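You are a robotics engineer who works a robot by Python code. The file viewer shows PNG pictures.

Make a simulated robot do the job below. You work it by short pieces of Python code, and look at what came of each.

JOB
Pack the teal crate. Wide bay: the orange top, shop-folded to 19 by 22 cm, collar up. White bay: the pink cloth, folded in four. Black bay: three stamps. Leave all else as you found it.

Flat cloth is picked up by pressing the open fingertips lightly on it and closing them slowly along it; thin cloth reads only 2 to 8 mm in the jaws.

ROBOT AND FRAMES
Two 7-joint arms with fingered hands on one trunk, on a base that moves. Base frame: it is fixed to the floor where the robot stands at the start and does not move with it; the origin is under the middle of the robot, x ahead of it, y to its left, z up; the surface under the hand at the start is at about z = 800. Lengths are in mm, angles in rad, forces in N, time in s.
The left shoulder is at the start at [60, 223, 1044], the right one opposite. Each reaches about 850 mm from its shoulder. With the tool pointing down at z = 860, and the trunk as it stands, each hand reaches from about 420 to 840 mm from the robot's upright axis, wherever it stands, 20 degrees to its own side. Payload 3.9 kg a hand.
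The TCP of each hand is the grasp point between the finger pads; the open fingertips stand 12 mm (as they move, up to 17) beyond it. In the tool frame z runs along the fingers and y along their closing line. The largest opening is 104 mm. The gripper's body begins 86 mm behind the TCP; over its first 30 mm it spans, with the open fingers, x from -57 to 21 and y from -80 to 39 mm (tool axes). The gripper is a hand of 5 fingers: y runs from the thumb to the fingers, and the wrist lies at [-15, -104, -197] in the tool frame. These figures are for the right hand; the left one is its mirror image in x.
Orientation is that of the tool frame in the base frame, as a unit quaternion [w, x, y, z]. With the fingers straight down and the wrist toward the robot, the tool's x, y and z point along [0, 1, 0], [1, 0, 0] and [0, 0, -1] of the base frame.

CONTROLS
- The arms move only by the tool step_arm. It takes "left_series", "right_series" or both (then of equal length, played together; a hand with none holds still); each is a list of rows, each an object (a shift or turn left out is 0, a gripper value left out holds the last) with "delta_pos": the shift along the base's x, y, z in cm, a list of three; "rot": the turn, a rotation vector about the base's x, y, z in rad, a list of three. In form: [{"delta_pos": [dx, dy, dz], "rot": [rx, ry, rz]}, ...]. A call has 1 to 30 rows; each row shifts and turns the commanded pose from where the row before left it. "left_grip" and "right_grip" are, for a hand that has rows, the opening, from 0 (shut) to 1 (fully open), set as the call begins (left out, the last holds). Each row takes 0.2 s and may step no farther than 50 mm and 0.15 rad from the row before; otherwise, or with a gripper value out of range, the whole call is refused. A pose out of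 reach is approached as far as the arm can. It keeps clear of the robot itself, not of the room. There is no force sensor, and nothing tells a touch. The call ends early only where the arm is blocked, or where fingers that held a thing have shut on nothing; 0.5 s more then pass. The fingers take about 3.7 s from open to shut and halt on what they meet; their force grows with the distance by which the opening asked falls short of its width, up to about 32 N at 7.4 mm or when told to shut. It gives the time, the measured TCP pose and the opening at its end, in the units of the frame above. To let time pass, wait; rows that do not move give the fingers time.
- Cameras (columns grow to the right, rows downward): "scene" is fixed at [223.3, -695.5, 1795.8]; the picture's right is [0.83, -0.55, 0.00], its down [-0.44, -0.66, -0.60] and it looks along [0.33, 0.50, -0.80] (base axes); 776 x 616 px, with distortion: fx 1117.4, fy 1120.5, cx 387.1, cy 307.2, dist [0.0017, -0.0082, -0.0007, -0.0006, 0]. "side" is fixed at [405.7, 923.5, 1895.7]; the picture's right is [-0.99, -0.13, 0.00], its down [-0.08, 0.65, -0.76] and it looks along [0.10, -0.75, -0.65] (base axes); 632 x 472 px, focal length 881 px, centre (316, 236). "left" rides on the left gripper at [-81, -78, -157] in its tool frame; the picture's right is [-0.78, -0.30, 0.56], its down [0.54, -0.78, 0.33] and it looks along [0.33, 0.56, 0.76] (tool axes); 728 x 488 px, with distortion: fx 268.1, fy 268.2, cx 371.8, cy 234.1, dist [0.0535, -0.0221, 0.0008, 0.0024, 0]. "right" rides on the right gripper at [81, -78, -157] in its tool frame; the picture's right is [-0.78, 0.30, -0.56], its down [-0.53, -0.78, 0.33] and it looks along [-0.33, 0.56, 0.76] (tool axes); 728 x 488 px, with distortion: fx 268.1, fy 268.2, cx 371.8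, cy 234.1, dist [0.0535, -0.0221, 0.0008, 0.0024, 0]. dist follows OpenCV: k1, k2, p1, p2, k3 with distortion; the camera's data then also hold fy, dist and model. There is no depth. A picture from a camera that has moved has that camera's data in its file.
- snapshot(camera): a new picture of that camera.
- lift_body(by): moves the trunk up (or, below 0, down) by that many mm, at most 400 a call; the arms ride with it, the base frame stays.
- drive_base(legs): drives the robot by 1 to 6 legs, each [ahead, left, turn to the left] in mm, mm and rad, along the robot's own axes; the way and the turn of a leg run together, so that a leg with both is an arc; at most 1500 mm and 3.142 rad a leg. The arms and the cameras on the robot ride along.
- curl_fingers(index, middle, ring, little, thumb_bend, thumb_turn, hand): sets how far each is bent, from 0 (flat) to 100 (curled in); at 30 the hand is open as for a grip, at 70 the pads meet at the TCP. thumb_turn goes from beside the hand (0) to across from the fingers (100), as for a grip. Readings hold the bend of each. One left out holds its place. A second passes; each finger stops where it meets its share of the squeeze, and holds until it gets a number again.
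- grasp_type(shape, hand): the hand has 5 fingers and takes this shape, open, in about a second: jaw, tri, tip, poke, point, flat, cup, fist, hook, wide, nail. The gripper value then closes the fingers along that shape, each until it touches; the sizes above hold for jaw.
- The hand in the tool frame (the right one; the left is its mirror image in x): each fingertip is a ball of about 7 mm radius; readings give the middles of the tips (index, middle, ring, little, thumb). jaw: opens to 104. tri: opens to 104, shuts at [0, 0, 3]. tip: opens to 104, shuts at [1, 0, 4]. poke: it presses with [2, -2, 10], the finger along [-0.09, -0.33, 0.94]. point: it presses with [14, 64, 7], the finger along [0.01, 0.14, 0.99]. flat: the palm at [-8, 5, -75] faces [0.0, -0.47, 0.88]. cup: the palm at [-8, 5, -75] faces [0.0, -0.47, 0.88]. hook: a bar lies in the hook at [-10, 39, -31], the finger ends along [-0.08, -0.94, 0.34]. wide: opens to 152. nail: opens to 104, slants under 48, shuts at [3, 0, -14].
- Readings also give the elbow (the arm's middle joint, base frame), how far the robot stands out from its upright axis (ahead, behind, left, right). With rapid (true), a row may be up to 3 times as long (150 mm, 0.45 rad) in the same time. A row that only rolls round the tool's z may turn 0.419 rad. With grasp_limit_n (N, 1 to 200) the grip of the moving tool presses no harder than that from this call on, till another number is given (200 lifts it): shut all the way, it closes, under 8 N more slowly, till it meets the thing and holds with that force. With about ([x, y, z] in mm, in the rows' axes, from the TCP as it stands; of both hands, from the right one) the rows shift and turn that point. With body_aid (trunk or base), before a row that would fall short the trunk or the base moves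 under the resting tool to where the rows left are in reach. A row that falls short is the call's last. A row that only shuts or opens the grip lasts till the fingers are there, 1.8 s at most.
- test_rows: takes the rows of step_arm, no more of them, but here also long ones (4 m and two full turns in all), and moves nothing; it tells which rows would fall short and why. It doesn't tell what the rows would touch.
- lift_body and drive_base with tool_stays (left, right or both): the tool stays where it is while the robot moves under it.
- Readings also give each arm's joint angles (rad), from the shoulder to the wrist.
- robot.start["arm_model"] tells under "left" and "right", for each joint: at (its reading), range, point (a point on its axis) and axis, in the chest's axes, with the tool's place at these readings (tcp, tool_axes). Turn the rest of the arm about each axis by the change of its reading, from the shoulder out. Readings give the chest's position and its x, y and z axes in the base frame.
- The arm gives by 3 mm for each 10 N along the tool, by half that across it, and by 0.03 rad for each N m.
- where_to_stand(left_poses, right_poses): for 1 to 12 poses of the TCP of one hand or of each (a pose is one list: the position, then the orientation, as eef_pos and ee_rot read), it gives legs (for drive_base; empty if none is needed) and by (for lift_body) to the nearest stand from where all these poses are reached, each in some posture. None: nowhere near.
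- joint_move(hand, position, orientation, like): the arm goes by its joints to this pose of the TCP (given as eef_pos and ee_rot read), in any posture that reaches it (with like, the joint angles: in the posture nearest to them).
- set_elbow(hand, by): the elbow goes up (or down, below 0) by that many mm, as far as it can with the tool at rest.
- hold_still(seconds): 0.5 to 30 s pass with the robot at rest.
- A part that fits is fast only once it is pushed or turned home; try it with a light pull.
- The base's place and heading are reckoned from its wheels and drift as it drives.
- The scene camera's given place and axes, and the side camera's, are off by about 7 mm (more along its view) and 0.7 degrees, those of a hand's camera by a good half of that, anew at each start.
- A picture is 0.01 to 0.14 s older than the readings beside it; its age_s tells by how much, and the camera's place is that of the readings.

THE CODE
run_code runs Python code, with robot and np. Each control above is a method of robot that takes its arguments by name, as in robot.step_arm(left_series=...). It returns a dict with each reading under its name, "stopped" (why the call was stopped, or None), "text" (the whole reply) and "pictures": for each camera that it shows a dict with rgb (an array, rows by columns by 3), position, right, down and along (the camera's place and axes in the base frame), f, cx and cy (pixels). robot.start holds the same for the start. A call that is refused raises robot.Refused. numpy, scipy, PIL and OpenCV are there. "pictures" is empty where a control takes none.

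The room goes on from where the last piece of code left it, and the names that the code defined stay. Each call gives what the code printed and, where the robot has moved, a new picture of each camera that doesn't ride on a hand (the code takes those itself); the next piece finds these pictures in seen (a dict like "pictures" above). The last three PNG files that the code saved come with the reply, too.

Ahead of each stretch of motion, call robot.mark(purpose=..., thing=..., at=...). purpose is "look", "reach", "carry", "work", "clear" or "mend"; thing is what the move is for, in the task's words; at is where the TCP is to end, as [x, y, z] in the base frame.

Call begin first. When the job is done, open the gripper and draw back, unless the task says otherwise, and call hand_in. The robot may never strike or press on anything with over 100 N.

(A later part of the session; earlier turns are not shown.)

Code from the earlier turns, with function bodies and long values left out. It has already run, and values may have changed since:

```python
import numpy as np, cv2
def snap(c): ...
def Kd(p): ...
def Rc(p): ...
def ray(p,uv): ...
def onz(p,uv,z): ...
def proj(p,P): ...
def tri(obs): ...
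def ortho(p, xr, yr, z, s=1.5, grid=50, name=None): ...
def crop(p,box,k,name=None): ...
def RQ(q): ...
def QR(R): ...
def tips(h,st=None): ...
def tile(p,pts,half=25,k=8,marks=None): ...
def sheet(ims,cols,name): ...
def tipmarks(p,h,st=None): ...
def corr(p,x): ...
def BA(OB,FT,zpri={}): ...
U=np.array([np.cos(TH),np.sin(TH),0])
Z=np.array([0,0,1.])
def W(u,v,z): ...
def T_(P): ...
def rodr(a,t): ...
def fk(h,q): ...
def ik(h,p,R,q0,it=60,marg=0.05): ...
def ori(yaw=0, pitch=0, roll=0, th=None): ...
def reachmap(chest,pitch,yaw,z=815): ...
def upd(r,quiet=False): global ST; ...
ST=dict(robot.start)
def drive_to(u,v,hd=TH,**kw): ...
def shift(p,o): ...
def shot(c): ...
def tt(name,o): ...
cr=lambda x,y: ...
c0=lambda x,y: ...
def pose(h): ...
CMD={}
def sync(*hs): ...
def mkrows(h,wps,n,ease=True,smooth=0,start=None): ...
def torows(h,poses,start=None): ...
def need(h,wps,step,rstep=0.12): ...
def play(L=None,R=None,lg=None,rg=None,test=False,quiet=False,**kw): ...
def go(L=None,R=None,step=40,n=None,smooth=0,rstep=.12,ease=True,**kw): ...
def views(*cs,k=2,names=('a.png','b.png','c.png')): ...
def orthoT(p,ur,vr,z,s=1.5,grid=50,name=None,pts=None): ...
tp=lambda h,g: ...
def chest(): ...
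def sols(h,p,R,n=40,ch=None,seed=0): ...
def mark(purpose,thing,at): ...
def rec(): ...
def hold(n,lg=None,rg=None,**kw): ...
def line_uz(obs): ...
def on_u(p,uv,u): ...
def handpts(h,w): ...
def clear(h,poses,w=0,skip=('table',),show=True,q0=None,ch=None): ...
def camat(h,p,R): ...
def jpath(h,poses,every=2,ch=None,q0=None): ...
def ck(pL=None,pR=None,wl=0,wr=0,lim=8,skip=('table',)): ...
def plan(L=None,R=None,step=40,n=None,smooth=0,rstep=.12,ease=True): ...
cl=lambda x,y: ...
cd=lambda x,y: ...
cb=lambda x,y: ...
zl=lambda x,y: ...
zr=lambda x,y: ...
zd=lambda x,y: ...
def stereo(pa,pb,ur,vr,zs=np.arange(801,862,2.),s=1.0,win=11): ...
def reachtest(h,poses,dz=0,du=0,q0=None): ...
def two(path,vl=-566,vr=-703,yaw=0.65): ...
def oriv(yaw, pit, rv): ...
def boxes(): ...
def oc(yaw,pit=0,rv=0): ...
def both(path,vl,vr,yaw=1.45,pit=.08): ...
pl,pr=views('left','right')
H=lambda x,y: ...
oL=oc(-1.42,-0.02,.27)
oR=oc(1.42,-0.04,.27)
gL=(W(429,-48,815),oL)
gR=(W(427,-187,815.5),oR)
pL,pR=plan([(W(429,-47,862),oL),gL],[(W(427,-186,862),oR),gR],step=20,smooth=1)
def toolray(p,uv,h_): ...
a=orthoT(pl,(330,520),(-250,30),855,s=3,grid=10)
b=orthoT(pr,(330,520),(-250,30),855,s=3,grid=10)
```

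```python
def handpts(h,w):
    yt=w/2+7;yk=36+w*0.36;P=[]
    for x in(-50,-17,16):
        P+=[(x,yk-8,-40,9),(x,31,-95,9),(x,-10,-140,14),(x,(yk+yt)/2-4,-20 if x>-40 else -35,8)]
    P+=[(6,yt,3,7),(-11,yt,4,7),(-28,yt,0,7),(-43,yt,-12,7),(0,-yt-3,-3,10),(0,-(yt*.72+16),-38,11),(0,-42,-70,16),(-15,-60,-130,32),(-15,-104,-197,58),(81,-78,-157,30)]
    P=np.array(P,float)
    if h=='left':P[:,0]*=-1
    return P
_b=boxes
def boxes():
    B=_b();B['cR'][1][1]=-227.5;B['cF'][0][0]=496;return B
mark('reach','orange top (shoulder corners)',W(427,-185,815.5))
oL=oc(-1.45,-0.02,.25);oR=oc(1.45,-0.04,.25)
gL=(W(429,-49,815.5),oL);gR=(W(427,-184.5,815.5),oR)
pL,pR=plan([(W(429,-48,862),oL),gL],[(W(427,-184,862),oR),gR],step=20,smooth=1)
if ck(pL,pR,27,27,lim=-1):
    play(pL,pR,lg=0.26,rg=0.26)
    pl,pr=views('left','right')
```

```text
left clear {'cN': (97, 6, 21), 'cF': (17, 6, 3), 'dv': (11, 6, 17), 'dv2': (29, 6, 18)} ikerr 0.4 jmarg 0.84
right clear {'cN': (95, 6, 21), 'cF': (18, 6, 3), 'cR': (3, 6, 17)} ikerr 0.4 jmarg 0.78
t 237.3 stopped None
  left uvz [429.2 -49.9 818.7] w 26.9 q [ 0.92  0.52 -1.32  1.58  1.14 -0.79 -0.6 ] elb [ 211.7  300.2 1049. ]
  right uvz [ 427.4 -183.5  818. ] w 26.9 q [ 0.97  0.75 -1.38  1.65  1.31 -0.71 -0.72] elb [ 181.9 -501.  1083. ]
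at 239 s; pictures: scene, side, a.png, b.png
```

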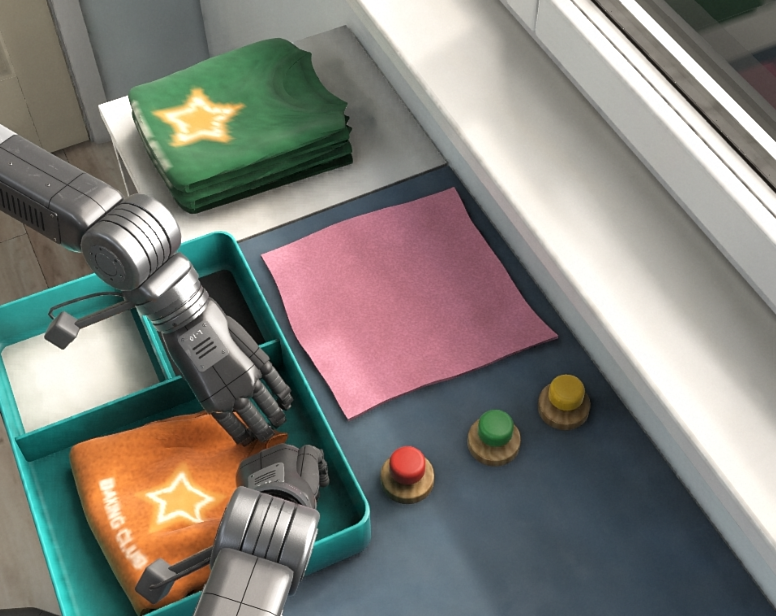

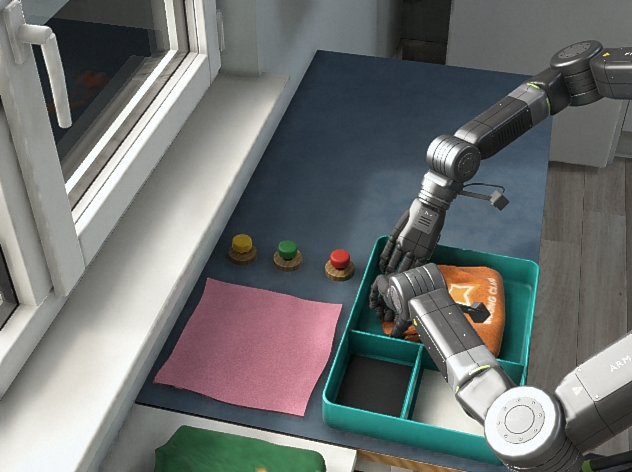

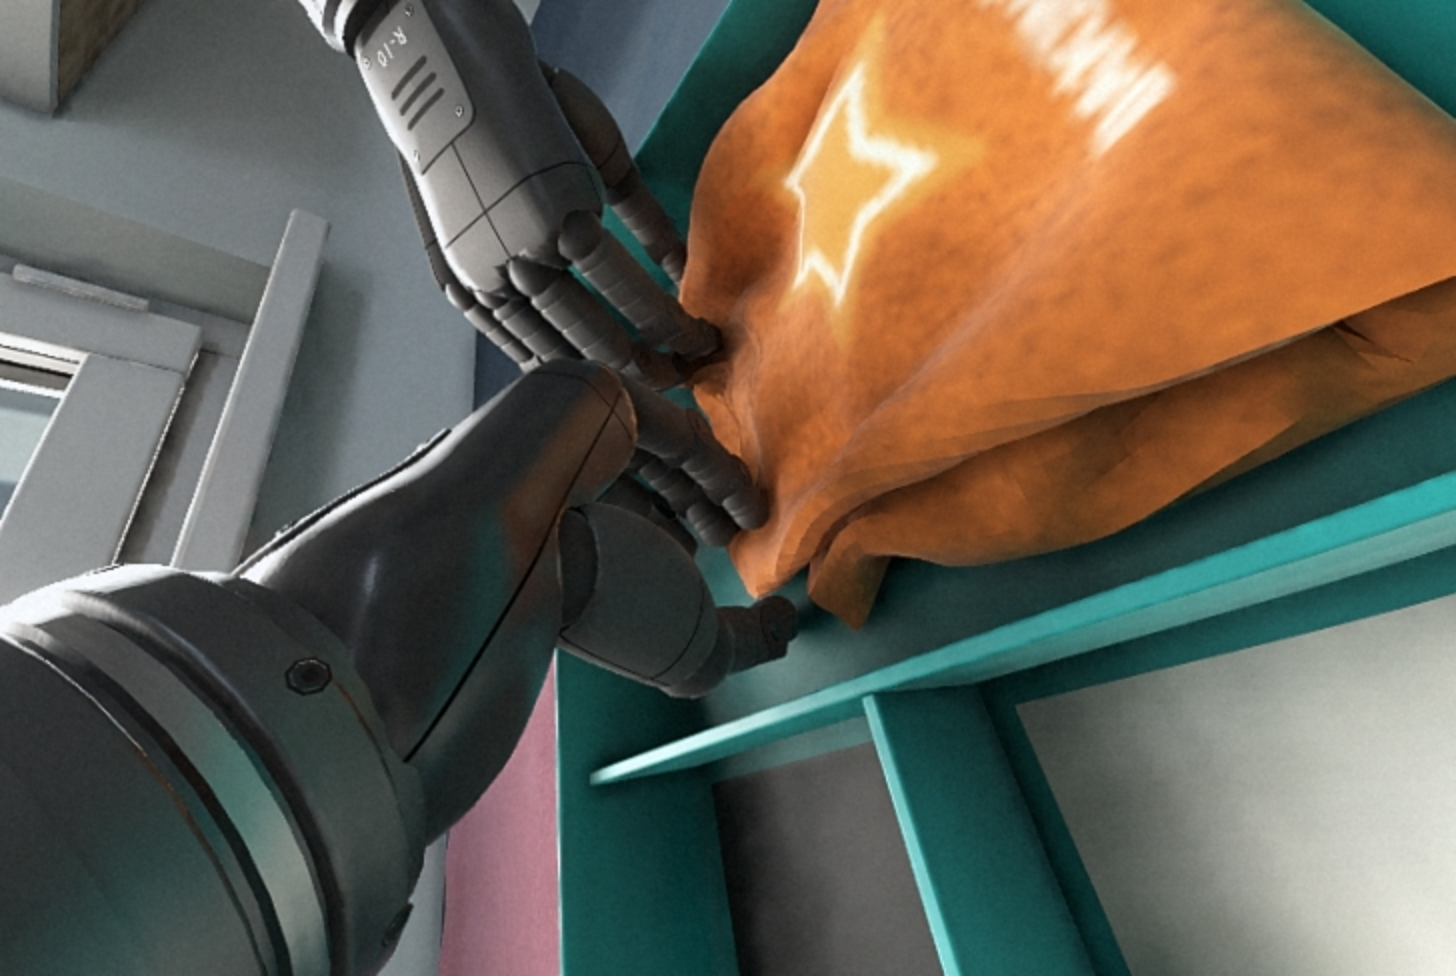

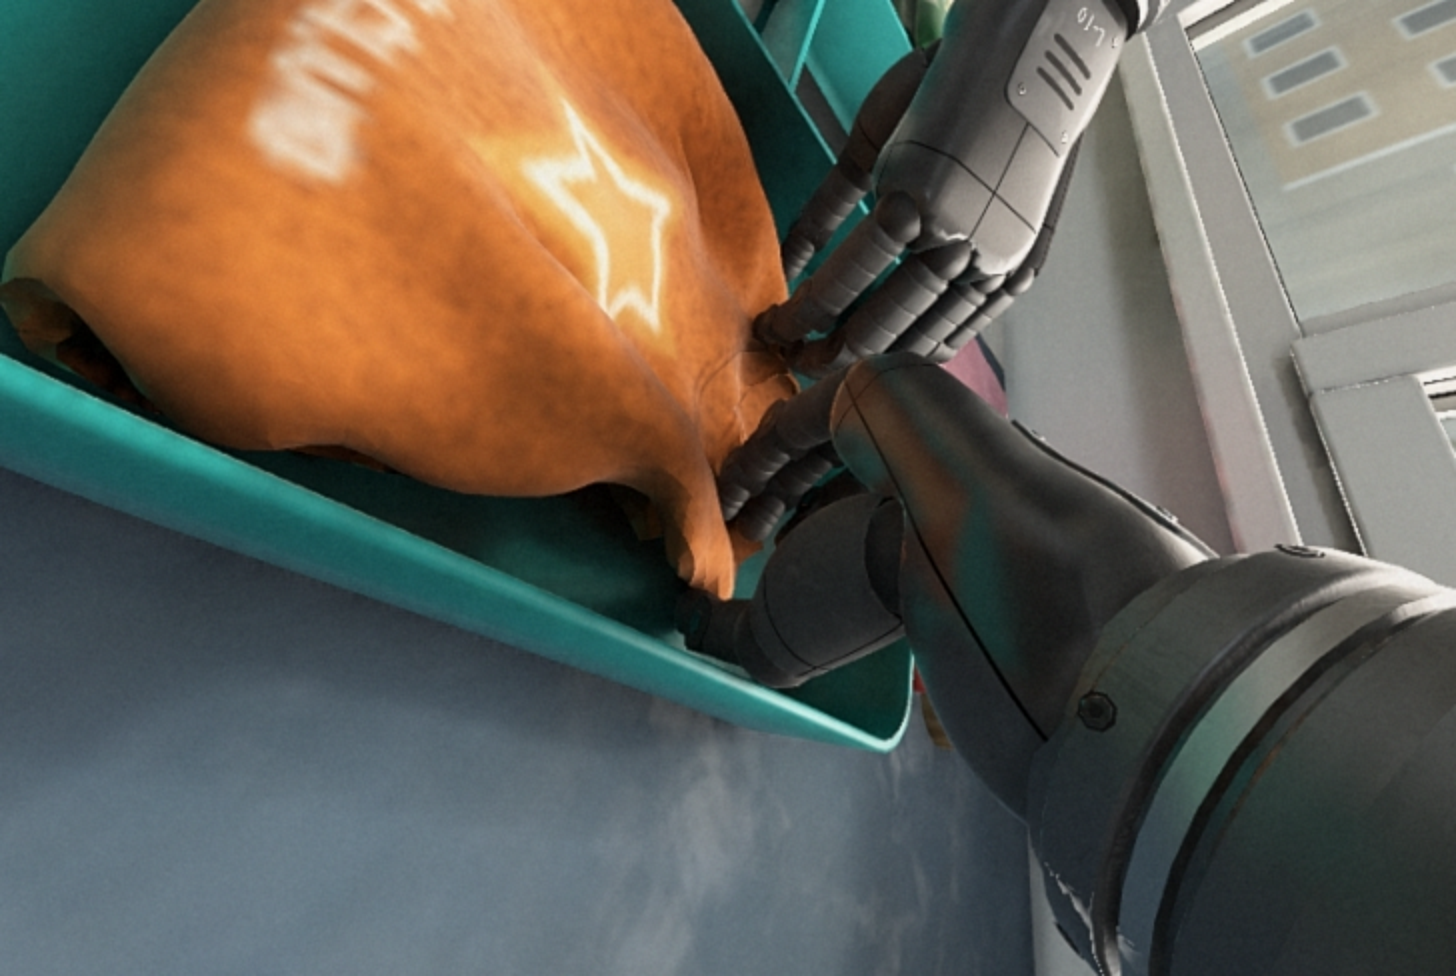

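```python
hold(2,lg=0,rg=0);rec()
mark('work','orange top (draw out to 22 cm)',W(453,-185,838))
pL,pR=plan([(W(433,-49,829),oc(-1.45,-.02,.33)),(W(443,-48,838),oc(-1.45,-.02,.43)),(W(454,-47,838),oc(-1.45,-.02,.47))],
           [(W(431,-184.5,829),oc(1.45,-.04,.33)),(W(442,-184.5,838),oc(1.45,-.04,.43)),(W(454,-184.5,838),oc(1.45,-.04,.47))],n=8,smooth=1)
if ck(pL,pR,0,0,lim=2):
    play(pL,pR);rec()
pl,pr=views('left','right')
ps=shot('scene');pd=shot('side')
a=orthoT(pd,(200,520),(-250,30),820,s=2.2);c_=orthoT(ps,(200,520),(-250,30),820,s=2.2)
sheet([a,c_],2,'c.png')
```

```text
t 246.2 stopped None
  left uvz [430.  -50.7 819.9] w 0.0 q [ 0.92  0.52 -1.31  1.58  1.14 -0.79 -0.59] elb [ 211.7  300.2 1049. ]
  right uvz [ 427.7 -183.1  818.5] w 0.0 q [ 0.97  0.76 -1.38  1.66  1.31 -0.71 -0.72] elb [ 180.9 -501.1 1083. ]
  ! left off by [ 1.  -1.7  4.4] 0.012
left 0.0 [66.0, 70.0, 72.0, 72.0, 70.0, 100.0] [[-6.4, 11.2, 4.1], [7.2, 4.0, 4.8], [27.7, -0.6, -0.4], [43.0, 1.1, -12.1], [-2.5, -4.5, 3.1]]
right 0.0 [67.0, 70.0, 71.0, 71.0, 70.0, 100.0] [[6.6, 12.7, 3.1], [-5.8, 5.1, 5.2], [-27.8, 2.0, 1.5], [-42.1, 4.1, -11.2], [4.3, -4.6, 2.3]]
left clear {'cN': (90, 6, 21), 'cF': (8, 7, 15), 'dv': (21, 0, 17), 'dv2': (31, 0, 18)} ikerr 0.2 jmarg 0.85
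right clear {'cN': (89, 6, 21), 'cF': (8, 7, 15), 'cR': (13, 0, 17)} ikerr 0.3 jmarg 0.78
t 249.0 stopped None
  left uvz [454.1 -46.9 837.9] w 0.0 q [ 0.9   0.55 -1.3   1.66  0.89 -0.71 -0.52] elb [ 203.3  310.3 1046. ]
  right uvz [ 454.2 -185.1  837.6] w 0.0 q [ 0.94  0.78 -1.35  1.72  1.05 -0.61 -0.63] elb [ 172.8 -508.2 1081. ]
left 0.0 [66.0, 70.0, 72.0, 72.0, 70.0, 100.0] [[-6.1, 10.1, 5.6], [7.2, 4.0, 4.8], [27.7, -0.6, -0.4], [43.0, 1.1, -12.1], [-2.5, -4.5, 3.1]]
right 0.0 [66.0, 70.0, 71.0, 71.0, 70.0, 100.0] [[6.6, 12.7, 3.1], [-7.2, 5.5, 4.7], [-27.8, 2.0, 1.5], [-42.1, 4.1, -11.2], [3.1, -3.5, 1.9]]
at 253 s; pictures: scene, side, a.png, b.png, c.png
```

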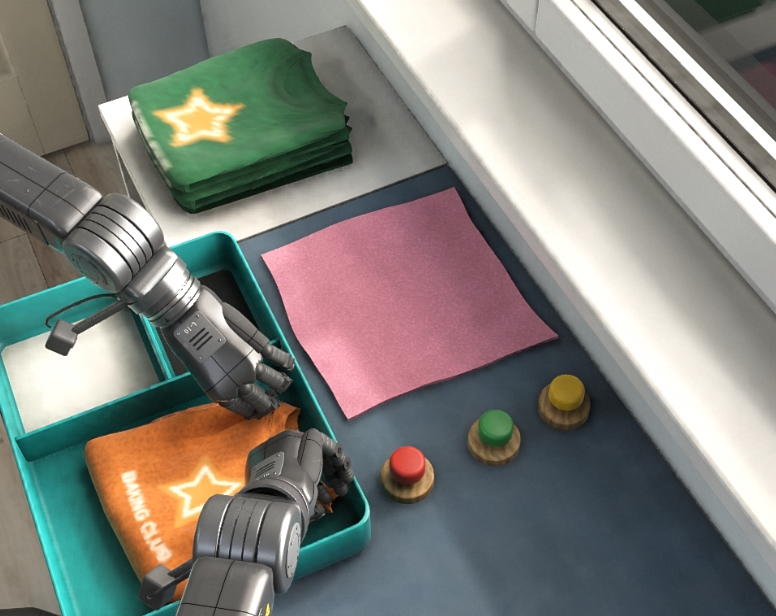

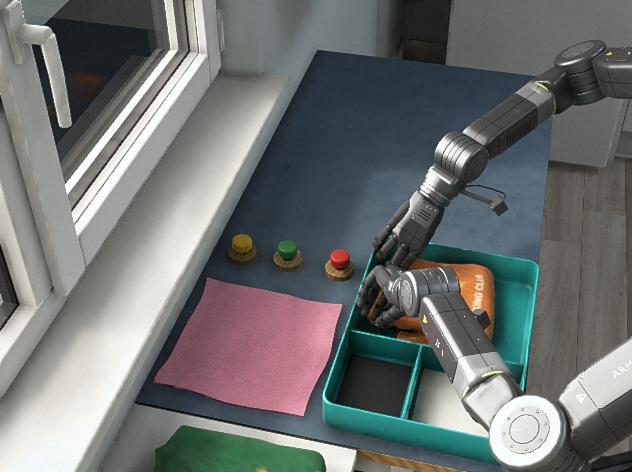

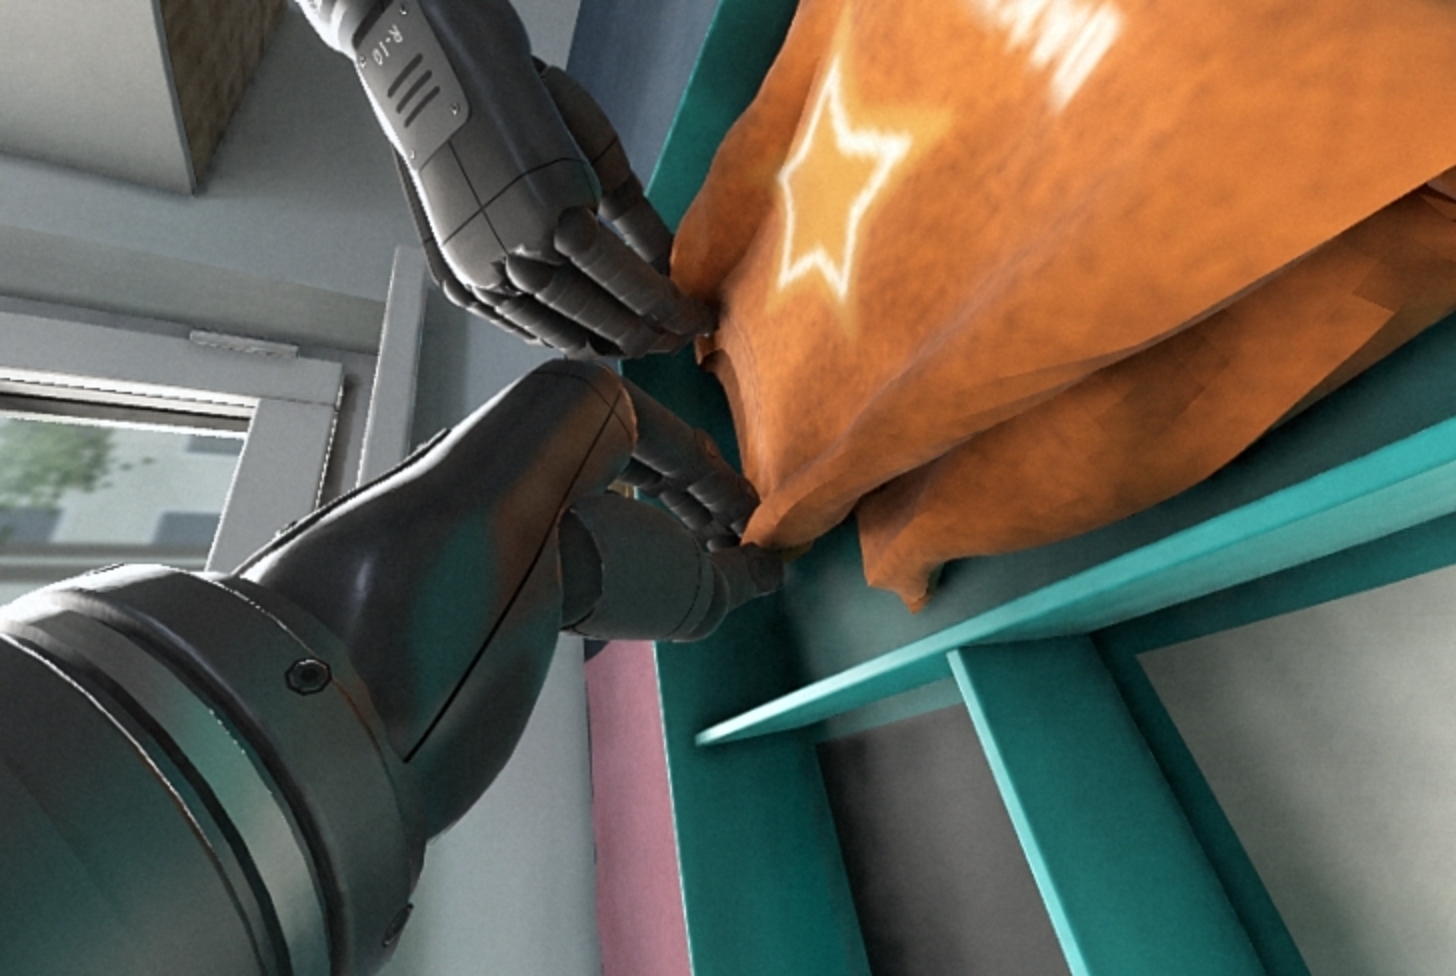

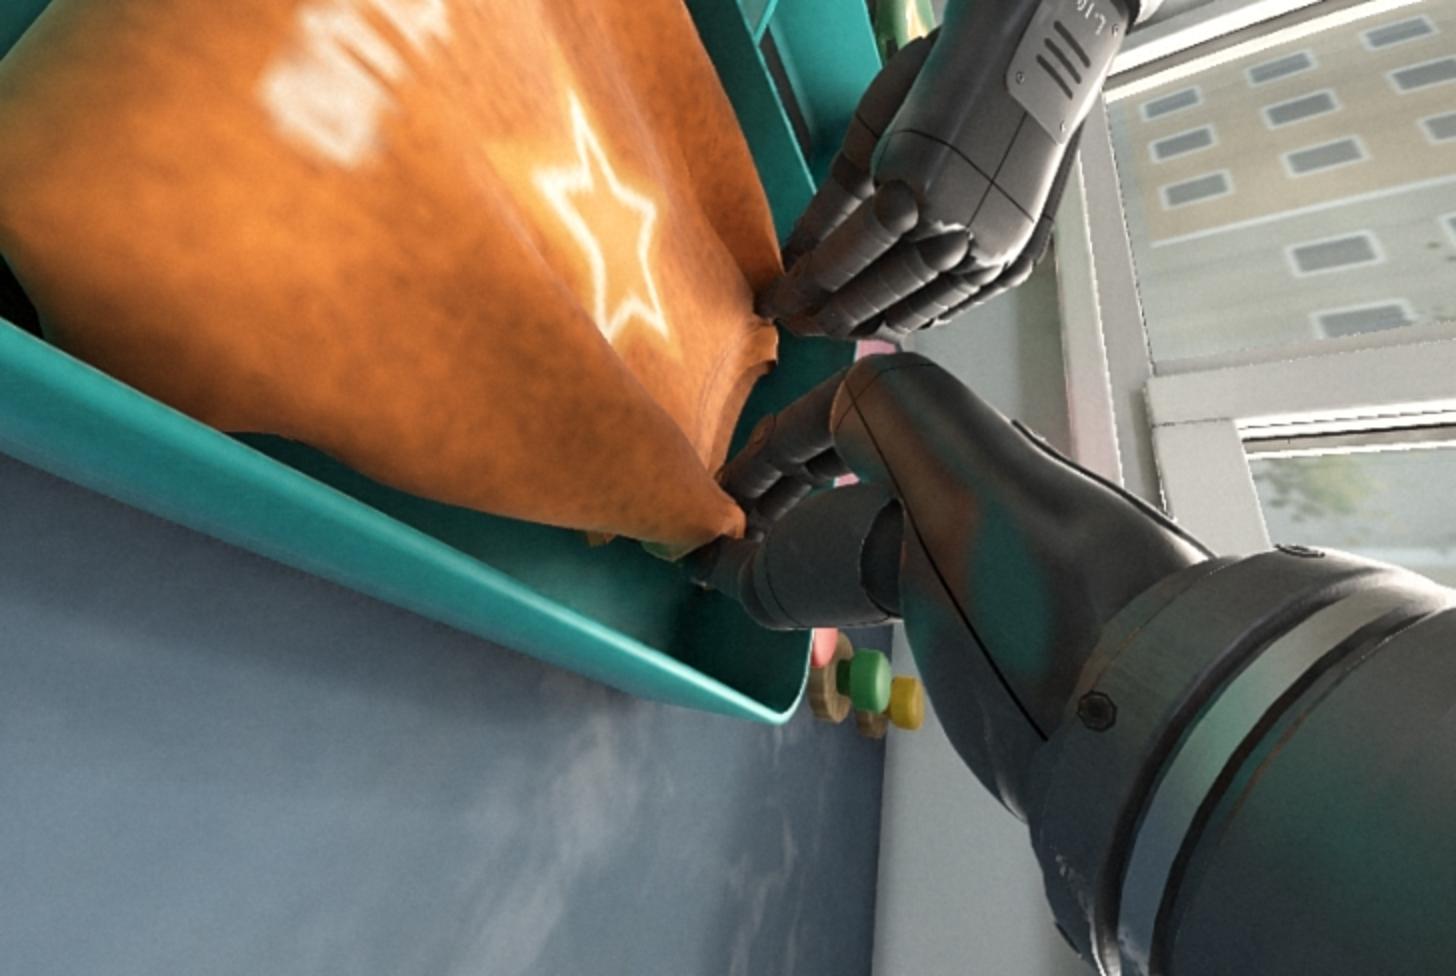

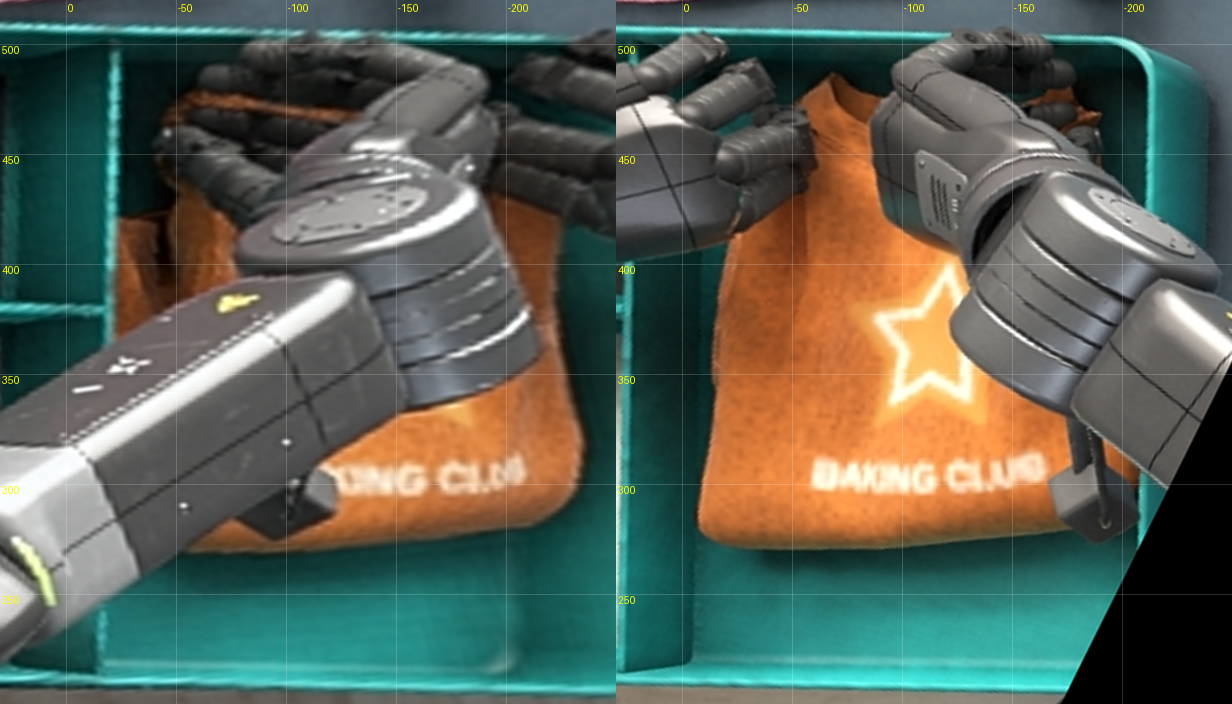

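```python
mark('clear','orange top',W(440,-215,900))
pL,pR=plan([(W(454,-46,831),oc(-1.45,-.02,.5))],[(W(454,-185.5,831),oc(1.45,-.04,.5))],n=2)
ck(pL,pR,22,22,lim=0)
play(pL,pR)
hold(1,lg=0.22,rg=0.22)
pl,pr=views('left','right')
```

```text
left clear {'cN': (81, 1, 21), 'cF': (4, 1, 15), 'cL': (117, 1, 22), 'dv': (14, 1, 17), 'dv2': (39, 1, 18)} ikerr 0.1 jmarg 0.85
right clear {'cN': (80, 1, 21), 'cF': (3, 1, 15), 'cR': (6, 1, 17)} ikerr 0.2 jmarg 0.79
t 254.7 stopped None
  left uvz [454.5 -46.2 830.6] w 0.0 q [ 0.87  0.55 -1.3   1.66  0.83 -0.68 -0.51] elb [ 198.3  310.6 1041. ]
  right uvz [ 454.1 -185.6  830.9] w 0.0 q [ 0.91  0.79 -1.35  1.73  1.   -0.57 -0.62] elb [ 167.8 -508.8 1076. ]
t 256.4 stopped None
  left uvz [453.9 -45.7 830.5] w 23.4 q [ 0.87  0.55 -1.3   1.66  0.83 -0.68 -0.51] elb [ 198.3  310.6 1041. ]
  right uvz [ 454.2 -185.6  830.7] w 23.1 q [ 0.91  0.79 -1.35  1.73  1.   -0.57 -0.62] elb [ 167.8 -508.8 1076. ]
at 256 s; pictures: scene, side, a.png, b.png
```

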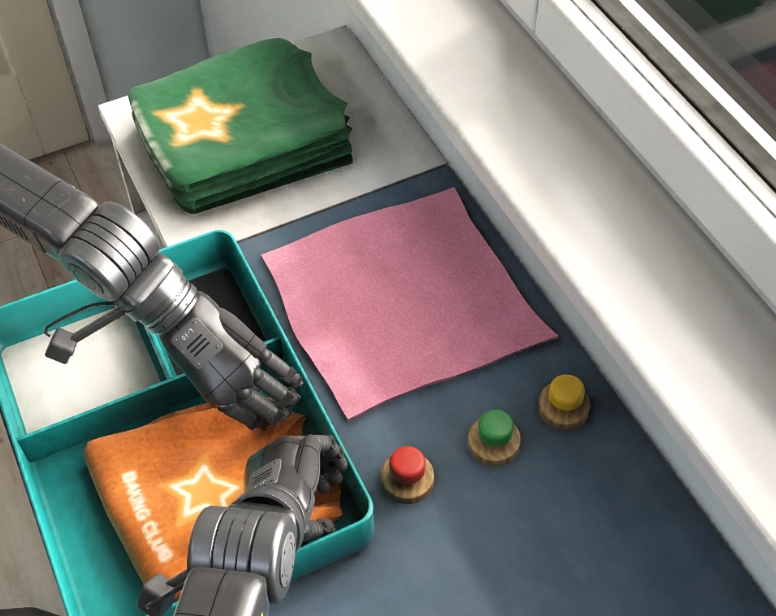

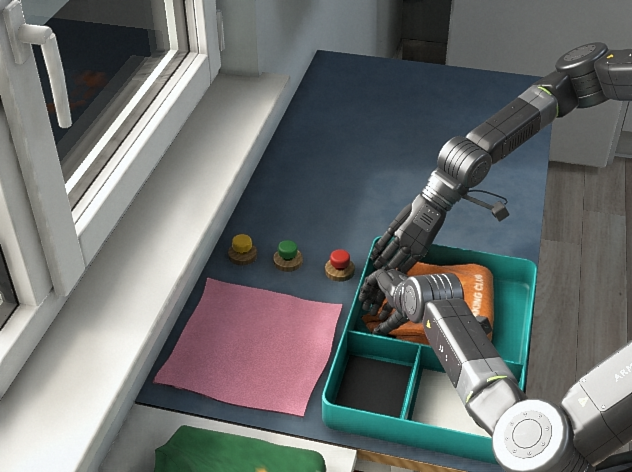

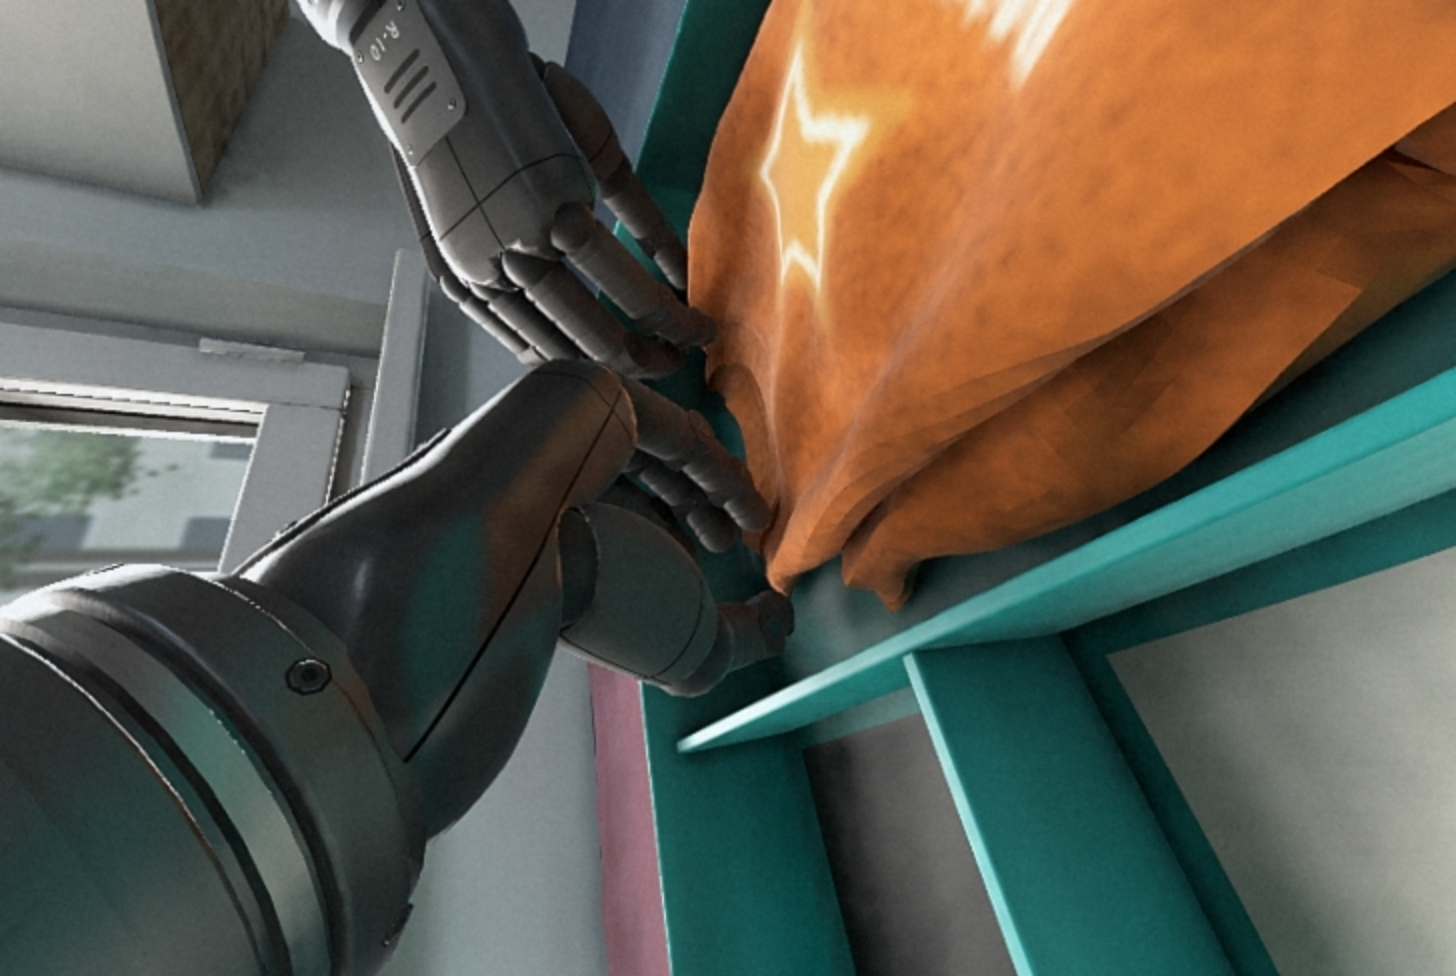

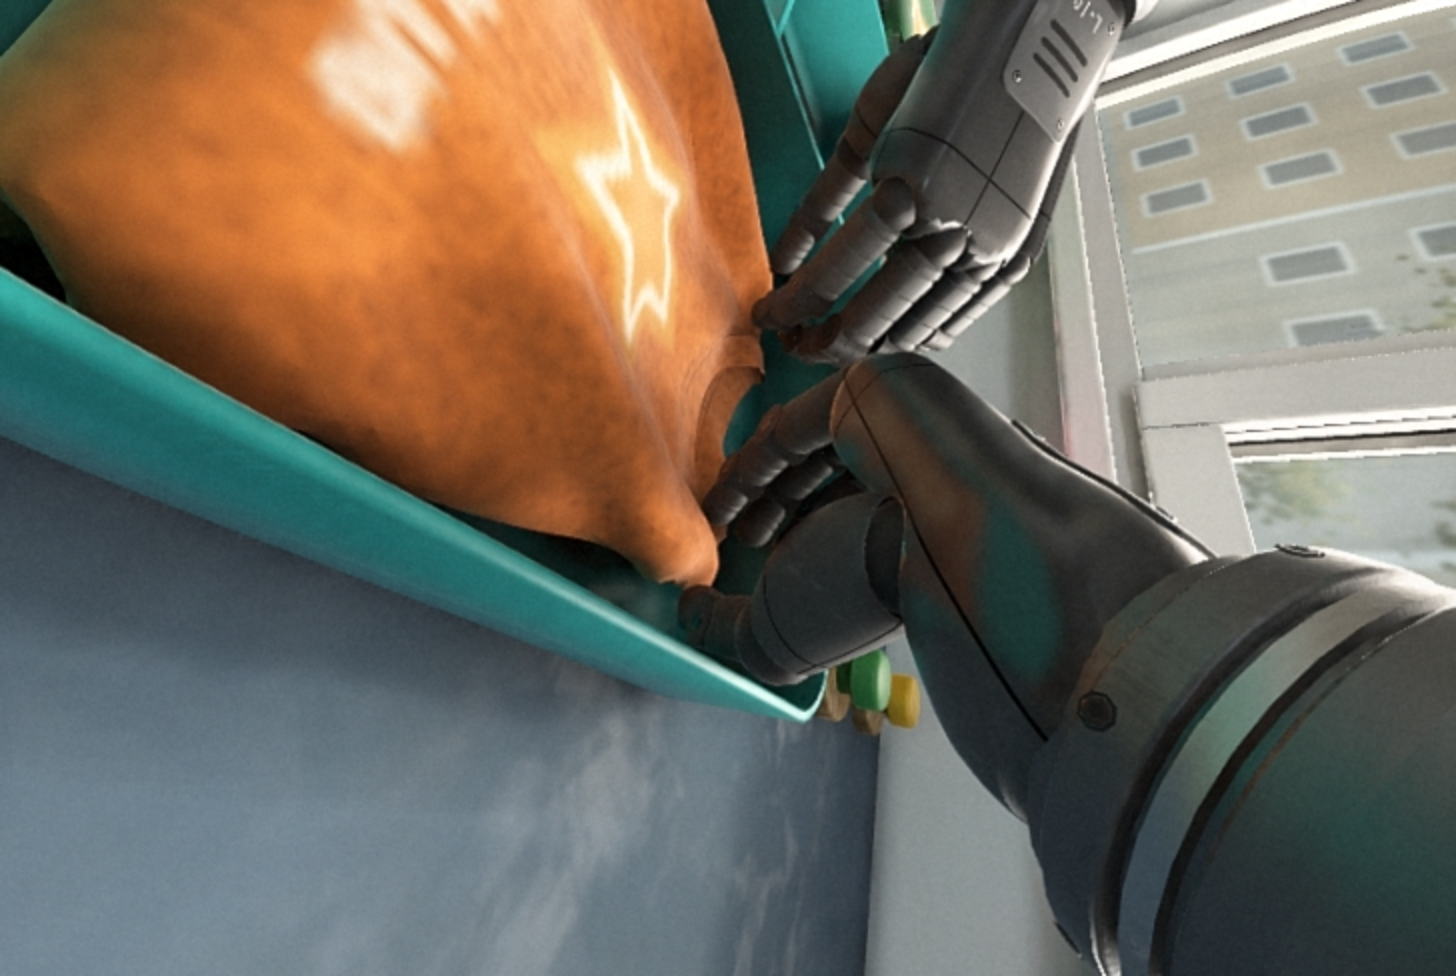

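```python
print(robot.start['chest position'],robot.start['chest axes'],robot.start['trunk travel left (down, up)'])
print(ST['chest position'],ST['chest axes'],ST['trunk travel left (down, up)'],ST['robot x, y, heading'])
c,Rch=chest();print(T_(c))
tests={'left':[(555,130,812,-.45,0),(555,130,935,-.45,0),(690,130,820,-.45,0.1),(630,140,812,-1.3,0),(630,-70,820,-1.3,0),(630,140,812,0,0),(295,85,900,-1.0,0),(295,40,825,-1.45,0.2),(340,85,825,-0.3,0.2),(430,85,830,-0.3,0.2)],
       'right':[(555,-72,812,.45,0),(555,-72,935,.45,0),(690,-72,820,.45,0.1),(630,-75,812,1.3,0),(630,135,820,1.3,0),(738,-177,830,0,.4),(652,-182,830,0,.2),(555,-180,830,0,.2),(435,85,830,.8,.2),(295,130,825,1.45,0.2),(295,100,920,1.45,0.2)]}
for du in(0,35):
  for dz in(0,-50,-100,-150):
    for h_ in tests:
        out=[]
        for u,v,z,y,p in tests[h_]:
            P0=CMD[h_];P1=(W(u,v,z),ori(y,p,0))
            P=mkrows(h_,[P1],8)
            out.append(reachtest(h_,P,dz,du)[-1][:2])
        print(du,dz,h_,out)
```

```text
[22.2, -1.4, 1050.3] [[0.9843, 0.0003, -0.1768], [0.0, 1.0, 0.0014], [0.1768, -0.0013, 0.9842]] [-169.0, 222.0]
[-72.3, -59.0, 1224.9] [[0.9916, -0.1285, -0.0124], [0.1286, 0.9917, 0.0005], [0.0123, -0.0021, 0.9999]] [-339.0, 52.0] [-47.3, -60.9, -0.126]
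[ -64.2  -67.7 1224.9]
0 0 left [(0, 0.98), (0, 0.91), (18, 0.34), (40, 0.37), (45, 0.43), (0, 0.7), (0, 0.25), (0, 0.58), (0, 0.33), (0, 0.59)]
0 0 right [(0, 0.56), (0, 0.63), (29, 0.12), (42, 0.22), (103, 0.19), (19, 0.14), (0, 0.53), (0, 0.69), (0, 0.44), (0, 0.5), (0, 0.59)]
0 -50 left [(0, 1.02), (0, 0.82), (2, 0.09), (26, 0.16), (38, 0.47), (0, 0.77), (0, 0.19), (0, 0.47), (0, 0.21), (0, 0.48)]
0 -50 right [(0, 0.61), (0, 0.65), (24, 0.37), (38, 0.45), (93, 0.14), (2, 0.09), (0, 0.61), (0, 0.77), (0, 0.47), (0, 0.51), (0, 0.59)]
0 -100 left [(0, 0.97), (0, 0.74), (0, 0.42), (18, 0.18), (22, 0.24), (0, 0.81), (0, 0.15), (0, 0.39), (0, 0.11), (0, 0.41)]
0 -100 right [(0, 0.65), (0, 0.66), (7, 0.12), (23, 0.28), (86, 0.12), (0, 0.43), (0, 0.66), (0, 0.73), (0, 0.49), (0, 0.51), (0, 0.58)]
0 -150 left [(0, 0.88), (0, 0.66), (0, 0.54), (14, 0.2), (17, 0.16), (0, 0.8), (0, 0.15), (0, 0.33), (0, 0.04), (0, 0.35)]
0 -150 right [(0, 0.67), (0, 0.65), (2, 0.09), (16, 0.12), (83, 0.11), (0, 0.49), (0, 0.7), (0, 0.65), (0, 0.51), (0, 0.51), (0, 0.57)]
35 0 left [(0, 1.05), (0, 0.87), (0, 0.52), (13, 0.22), (16, 0.18), (0, 0.79), (0, 0.14), (0, 0.47), (0, 0.24), (0, 0.48)]
35 0 right [(0, 0.62), (0, 0.68), (3, 0.09), (17, 0.2), (92, 0.1), (0, 0.36), (0, 0.6), (0, 0.73), (0, 0.46), (0, 0.51), (0, 0.59)]
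35 -50 left [(0, 1.01), (0, 0.78), (0, 0.72), (2, 0.09), (5, 0.18), (0, 0.85), (0, 0.07), (0, 0.36), (0, 0.11), (0, 0.37)]
35 -50 right [(0, 0.66), (0, 0.67), (0, 0.37), (6, 0.17), (81, 0.14), (0, 0.46), (0, 0.67), (0, 0.76), (0, 0.49), (0, 0.51), (0, 0.56)]
35 -100 left [(0, 0.93), (0, 0.7), (0, 0.82), (0, 0.4), (0, 0.3), (0, 0.81), (0, 0.03), (0, 0.27), (7, 0.04), (0, 0.28)]
35 -100 right [(0, 0.69), (0, 0.62), (0, 0.44), (0, 0.3), (60, 0.22), (0, 0.54), (0, 0.73), (0, 0.65), (0, 0.5), (0, 0.51), (0, 0.53)]
35 -150 left [(0, 0.84), (0, 0.61), (0, 0.85), (0, 0.53), (0, 0.41), (0, 0.72), (0, 0.03), (0, 0.21), (23, 0.03), (0, 0.23)]
35 -150 right [(0, 0.72), (0, 0.57), (0, 0.47), (0, 0.44), (53, 0.14), (0, 0.59), (0, 0.77), (0, 0.57), (0, 0.51), (0, 0.5), (0, 0.52)]
at 256 s; pictures: none, as the robot has not moved
```

```python
pL,pR=plan([(W(449,-42,850),oc(-1.45,-.02,.48)),(W(444,-30,885),oc(-1.35,0,.3)),(W(450,0,915),oc(-1.1,0,0))],
           [(W(449,-187,850),oc(1.45,-.04,.48)),(W(444,-192,885),oc(1.35,0,.3)),(W(450,-195,915),oc(1.1,0,0))],step=24,smooth=1)
ck(pL,pR,27,27)
play(pL,pR,lg=0.26,rg=0.26)
pl,pr=views('left','right')
ps=shot('scene')
a=orthoT(pl,(200,520),(-250,30),820,s=2.2);b=orthoT(pr,(200,520),(-250,30),820,s=2.2);c_=orthoT(ps,(200,520),(-250,30),820,s=2.2)
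sheet([a,b,c_],3,'c.png')
```

```text
left clear {'cN': (92, 0, 21), 'cF': (13, 0, 14), 'dv': (12, 0, 16), 'dv2': (49, 0, 17)} ikerr 0.3 jmarg 0.79
right clear {'cN': (92, 0, 21), 'cF': (12, 0, 14), 'cR': (7, 0, 16)} ikerr 0.2 jmarg 0.74
t 258.2 stopped None
  left uvz [450.3   0.3 914.8] w 26.6 q [ 1.06  0.62 -1.17  1.64  1.3  -1.03 -0.23] elb [ 218.9  330.4 1092. ]
  right uvz [ 450.5 -195.7  914.7] w 25.5 q [ 1.12  0.78 -1.27  1.68  1.42 -0.94 -0.3 ] elb [ 196.8 -507.2 1121.1]
at 258 s; pictures: scene, side, a.png, b.png, c.png
```

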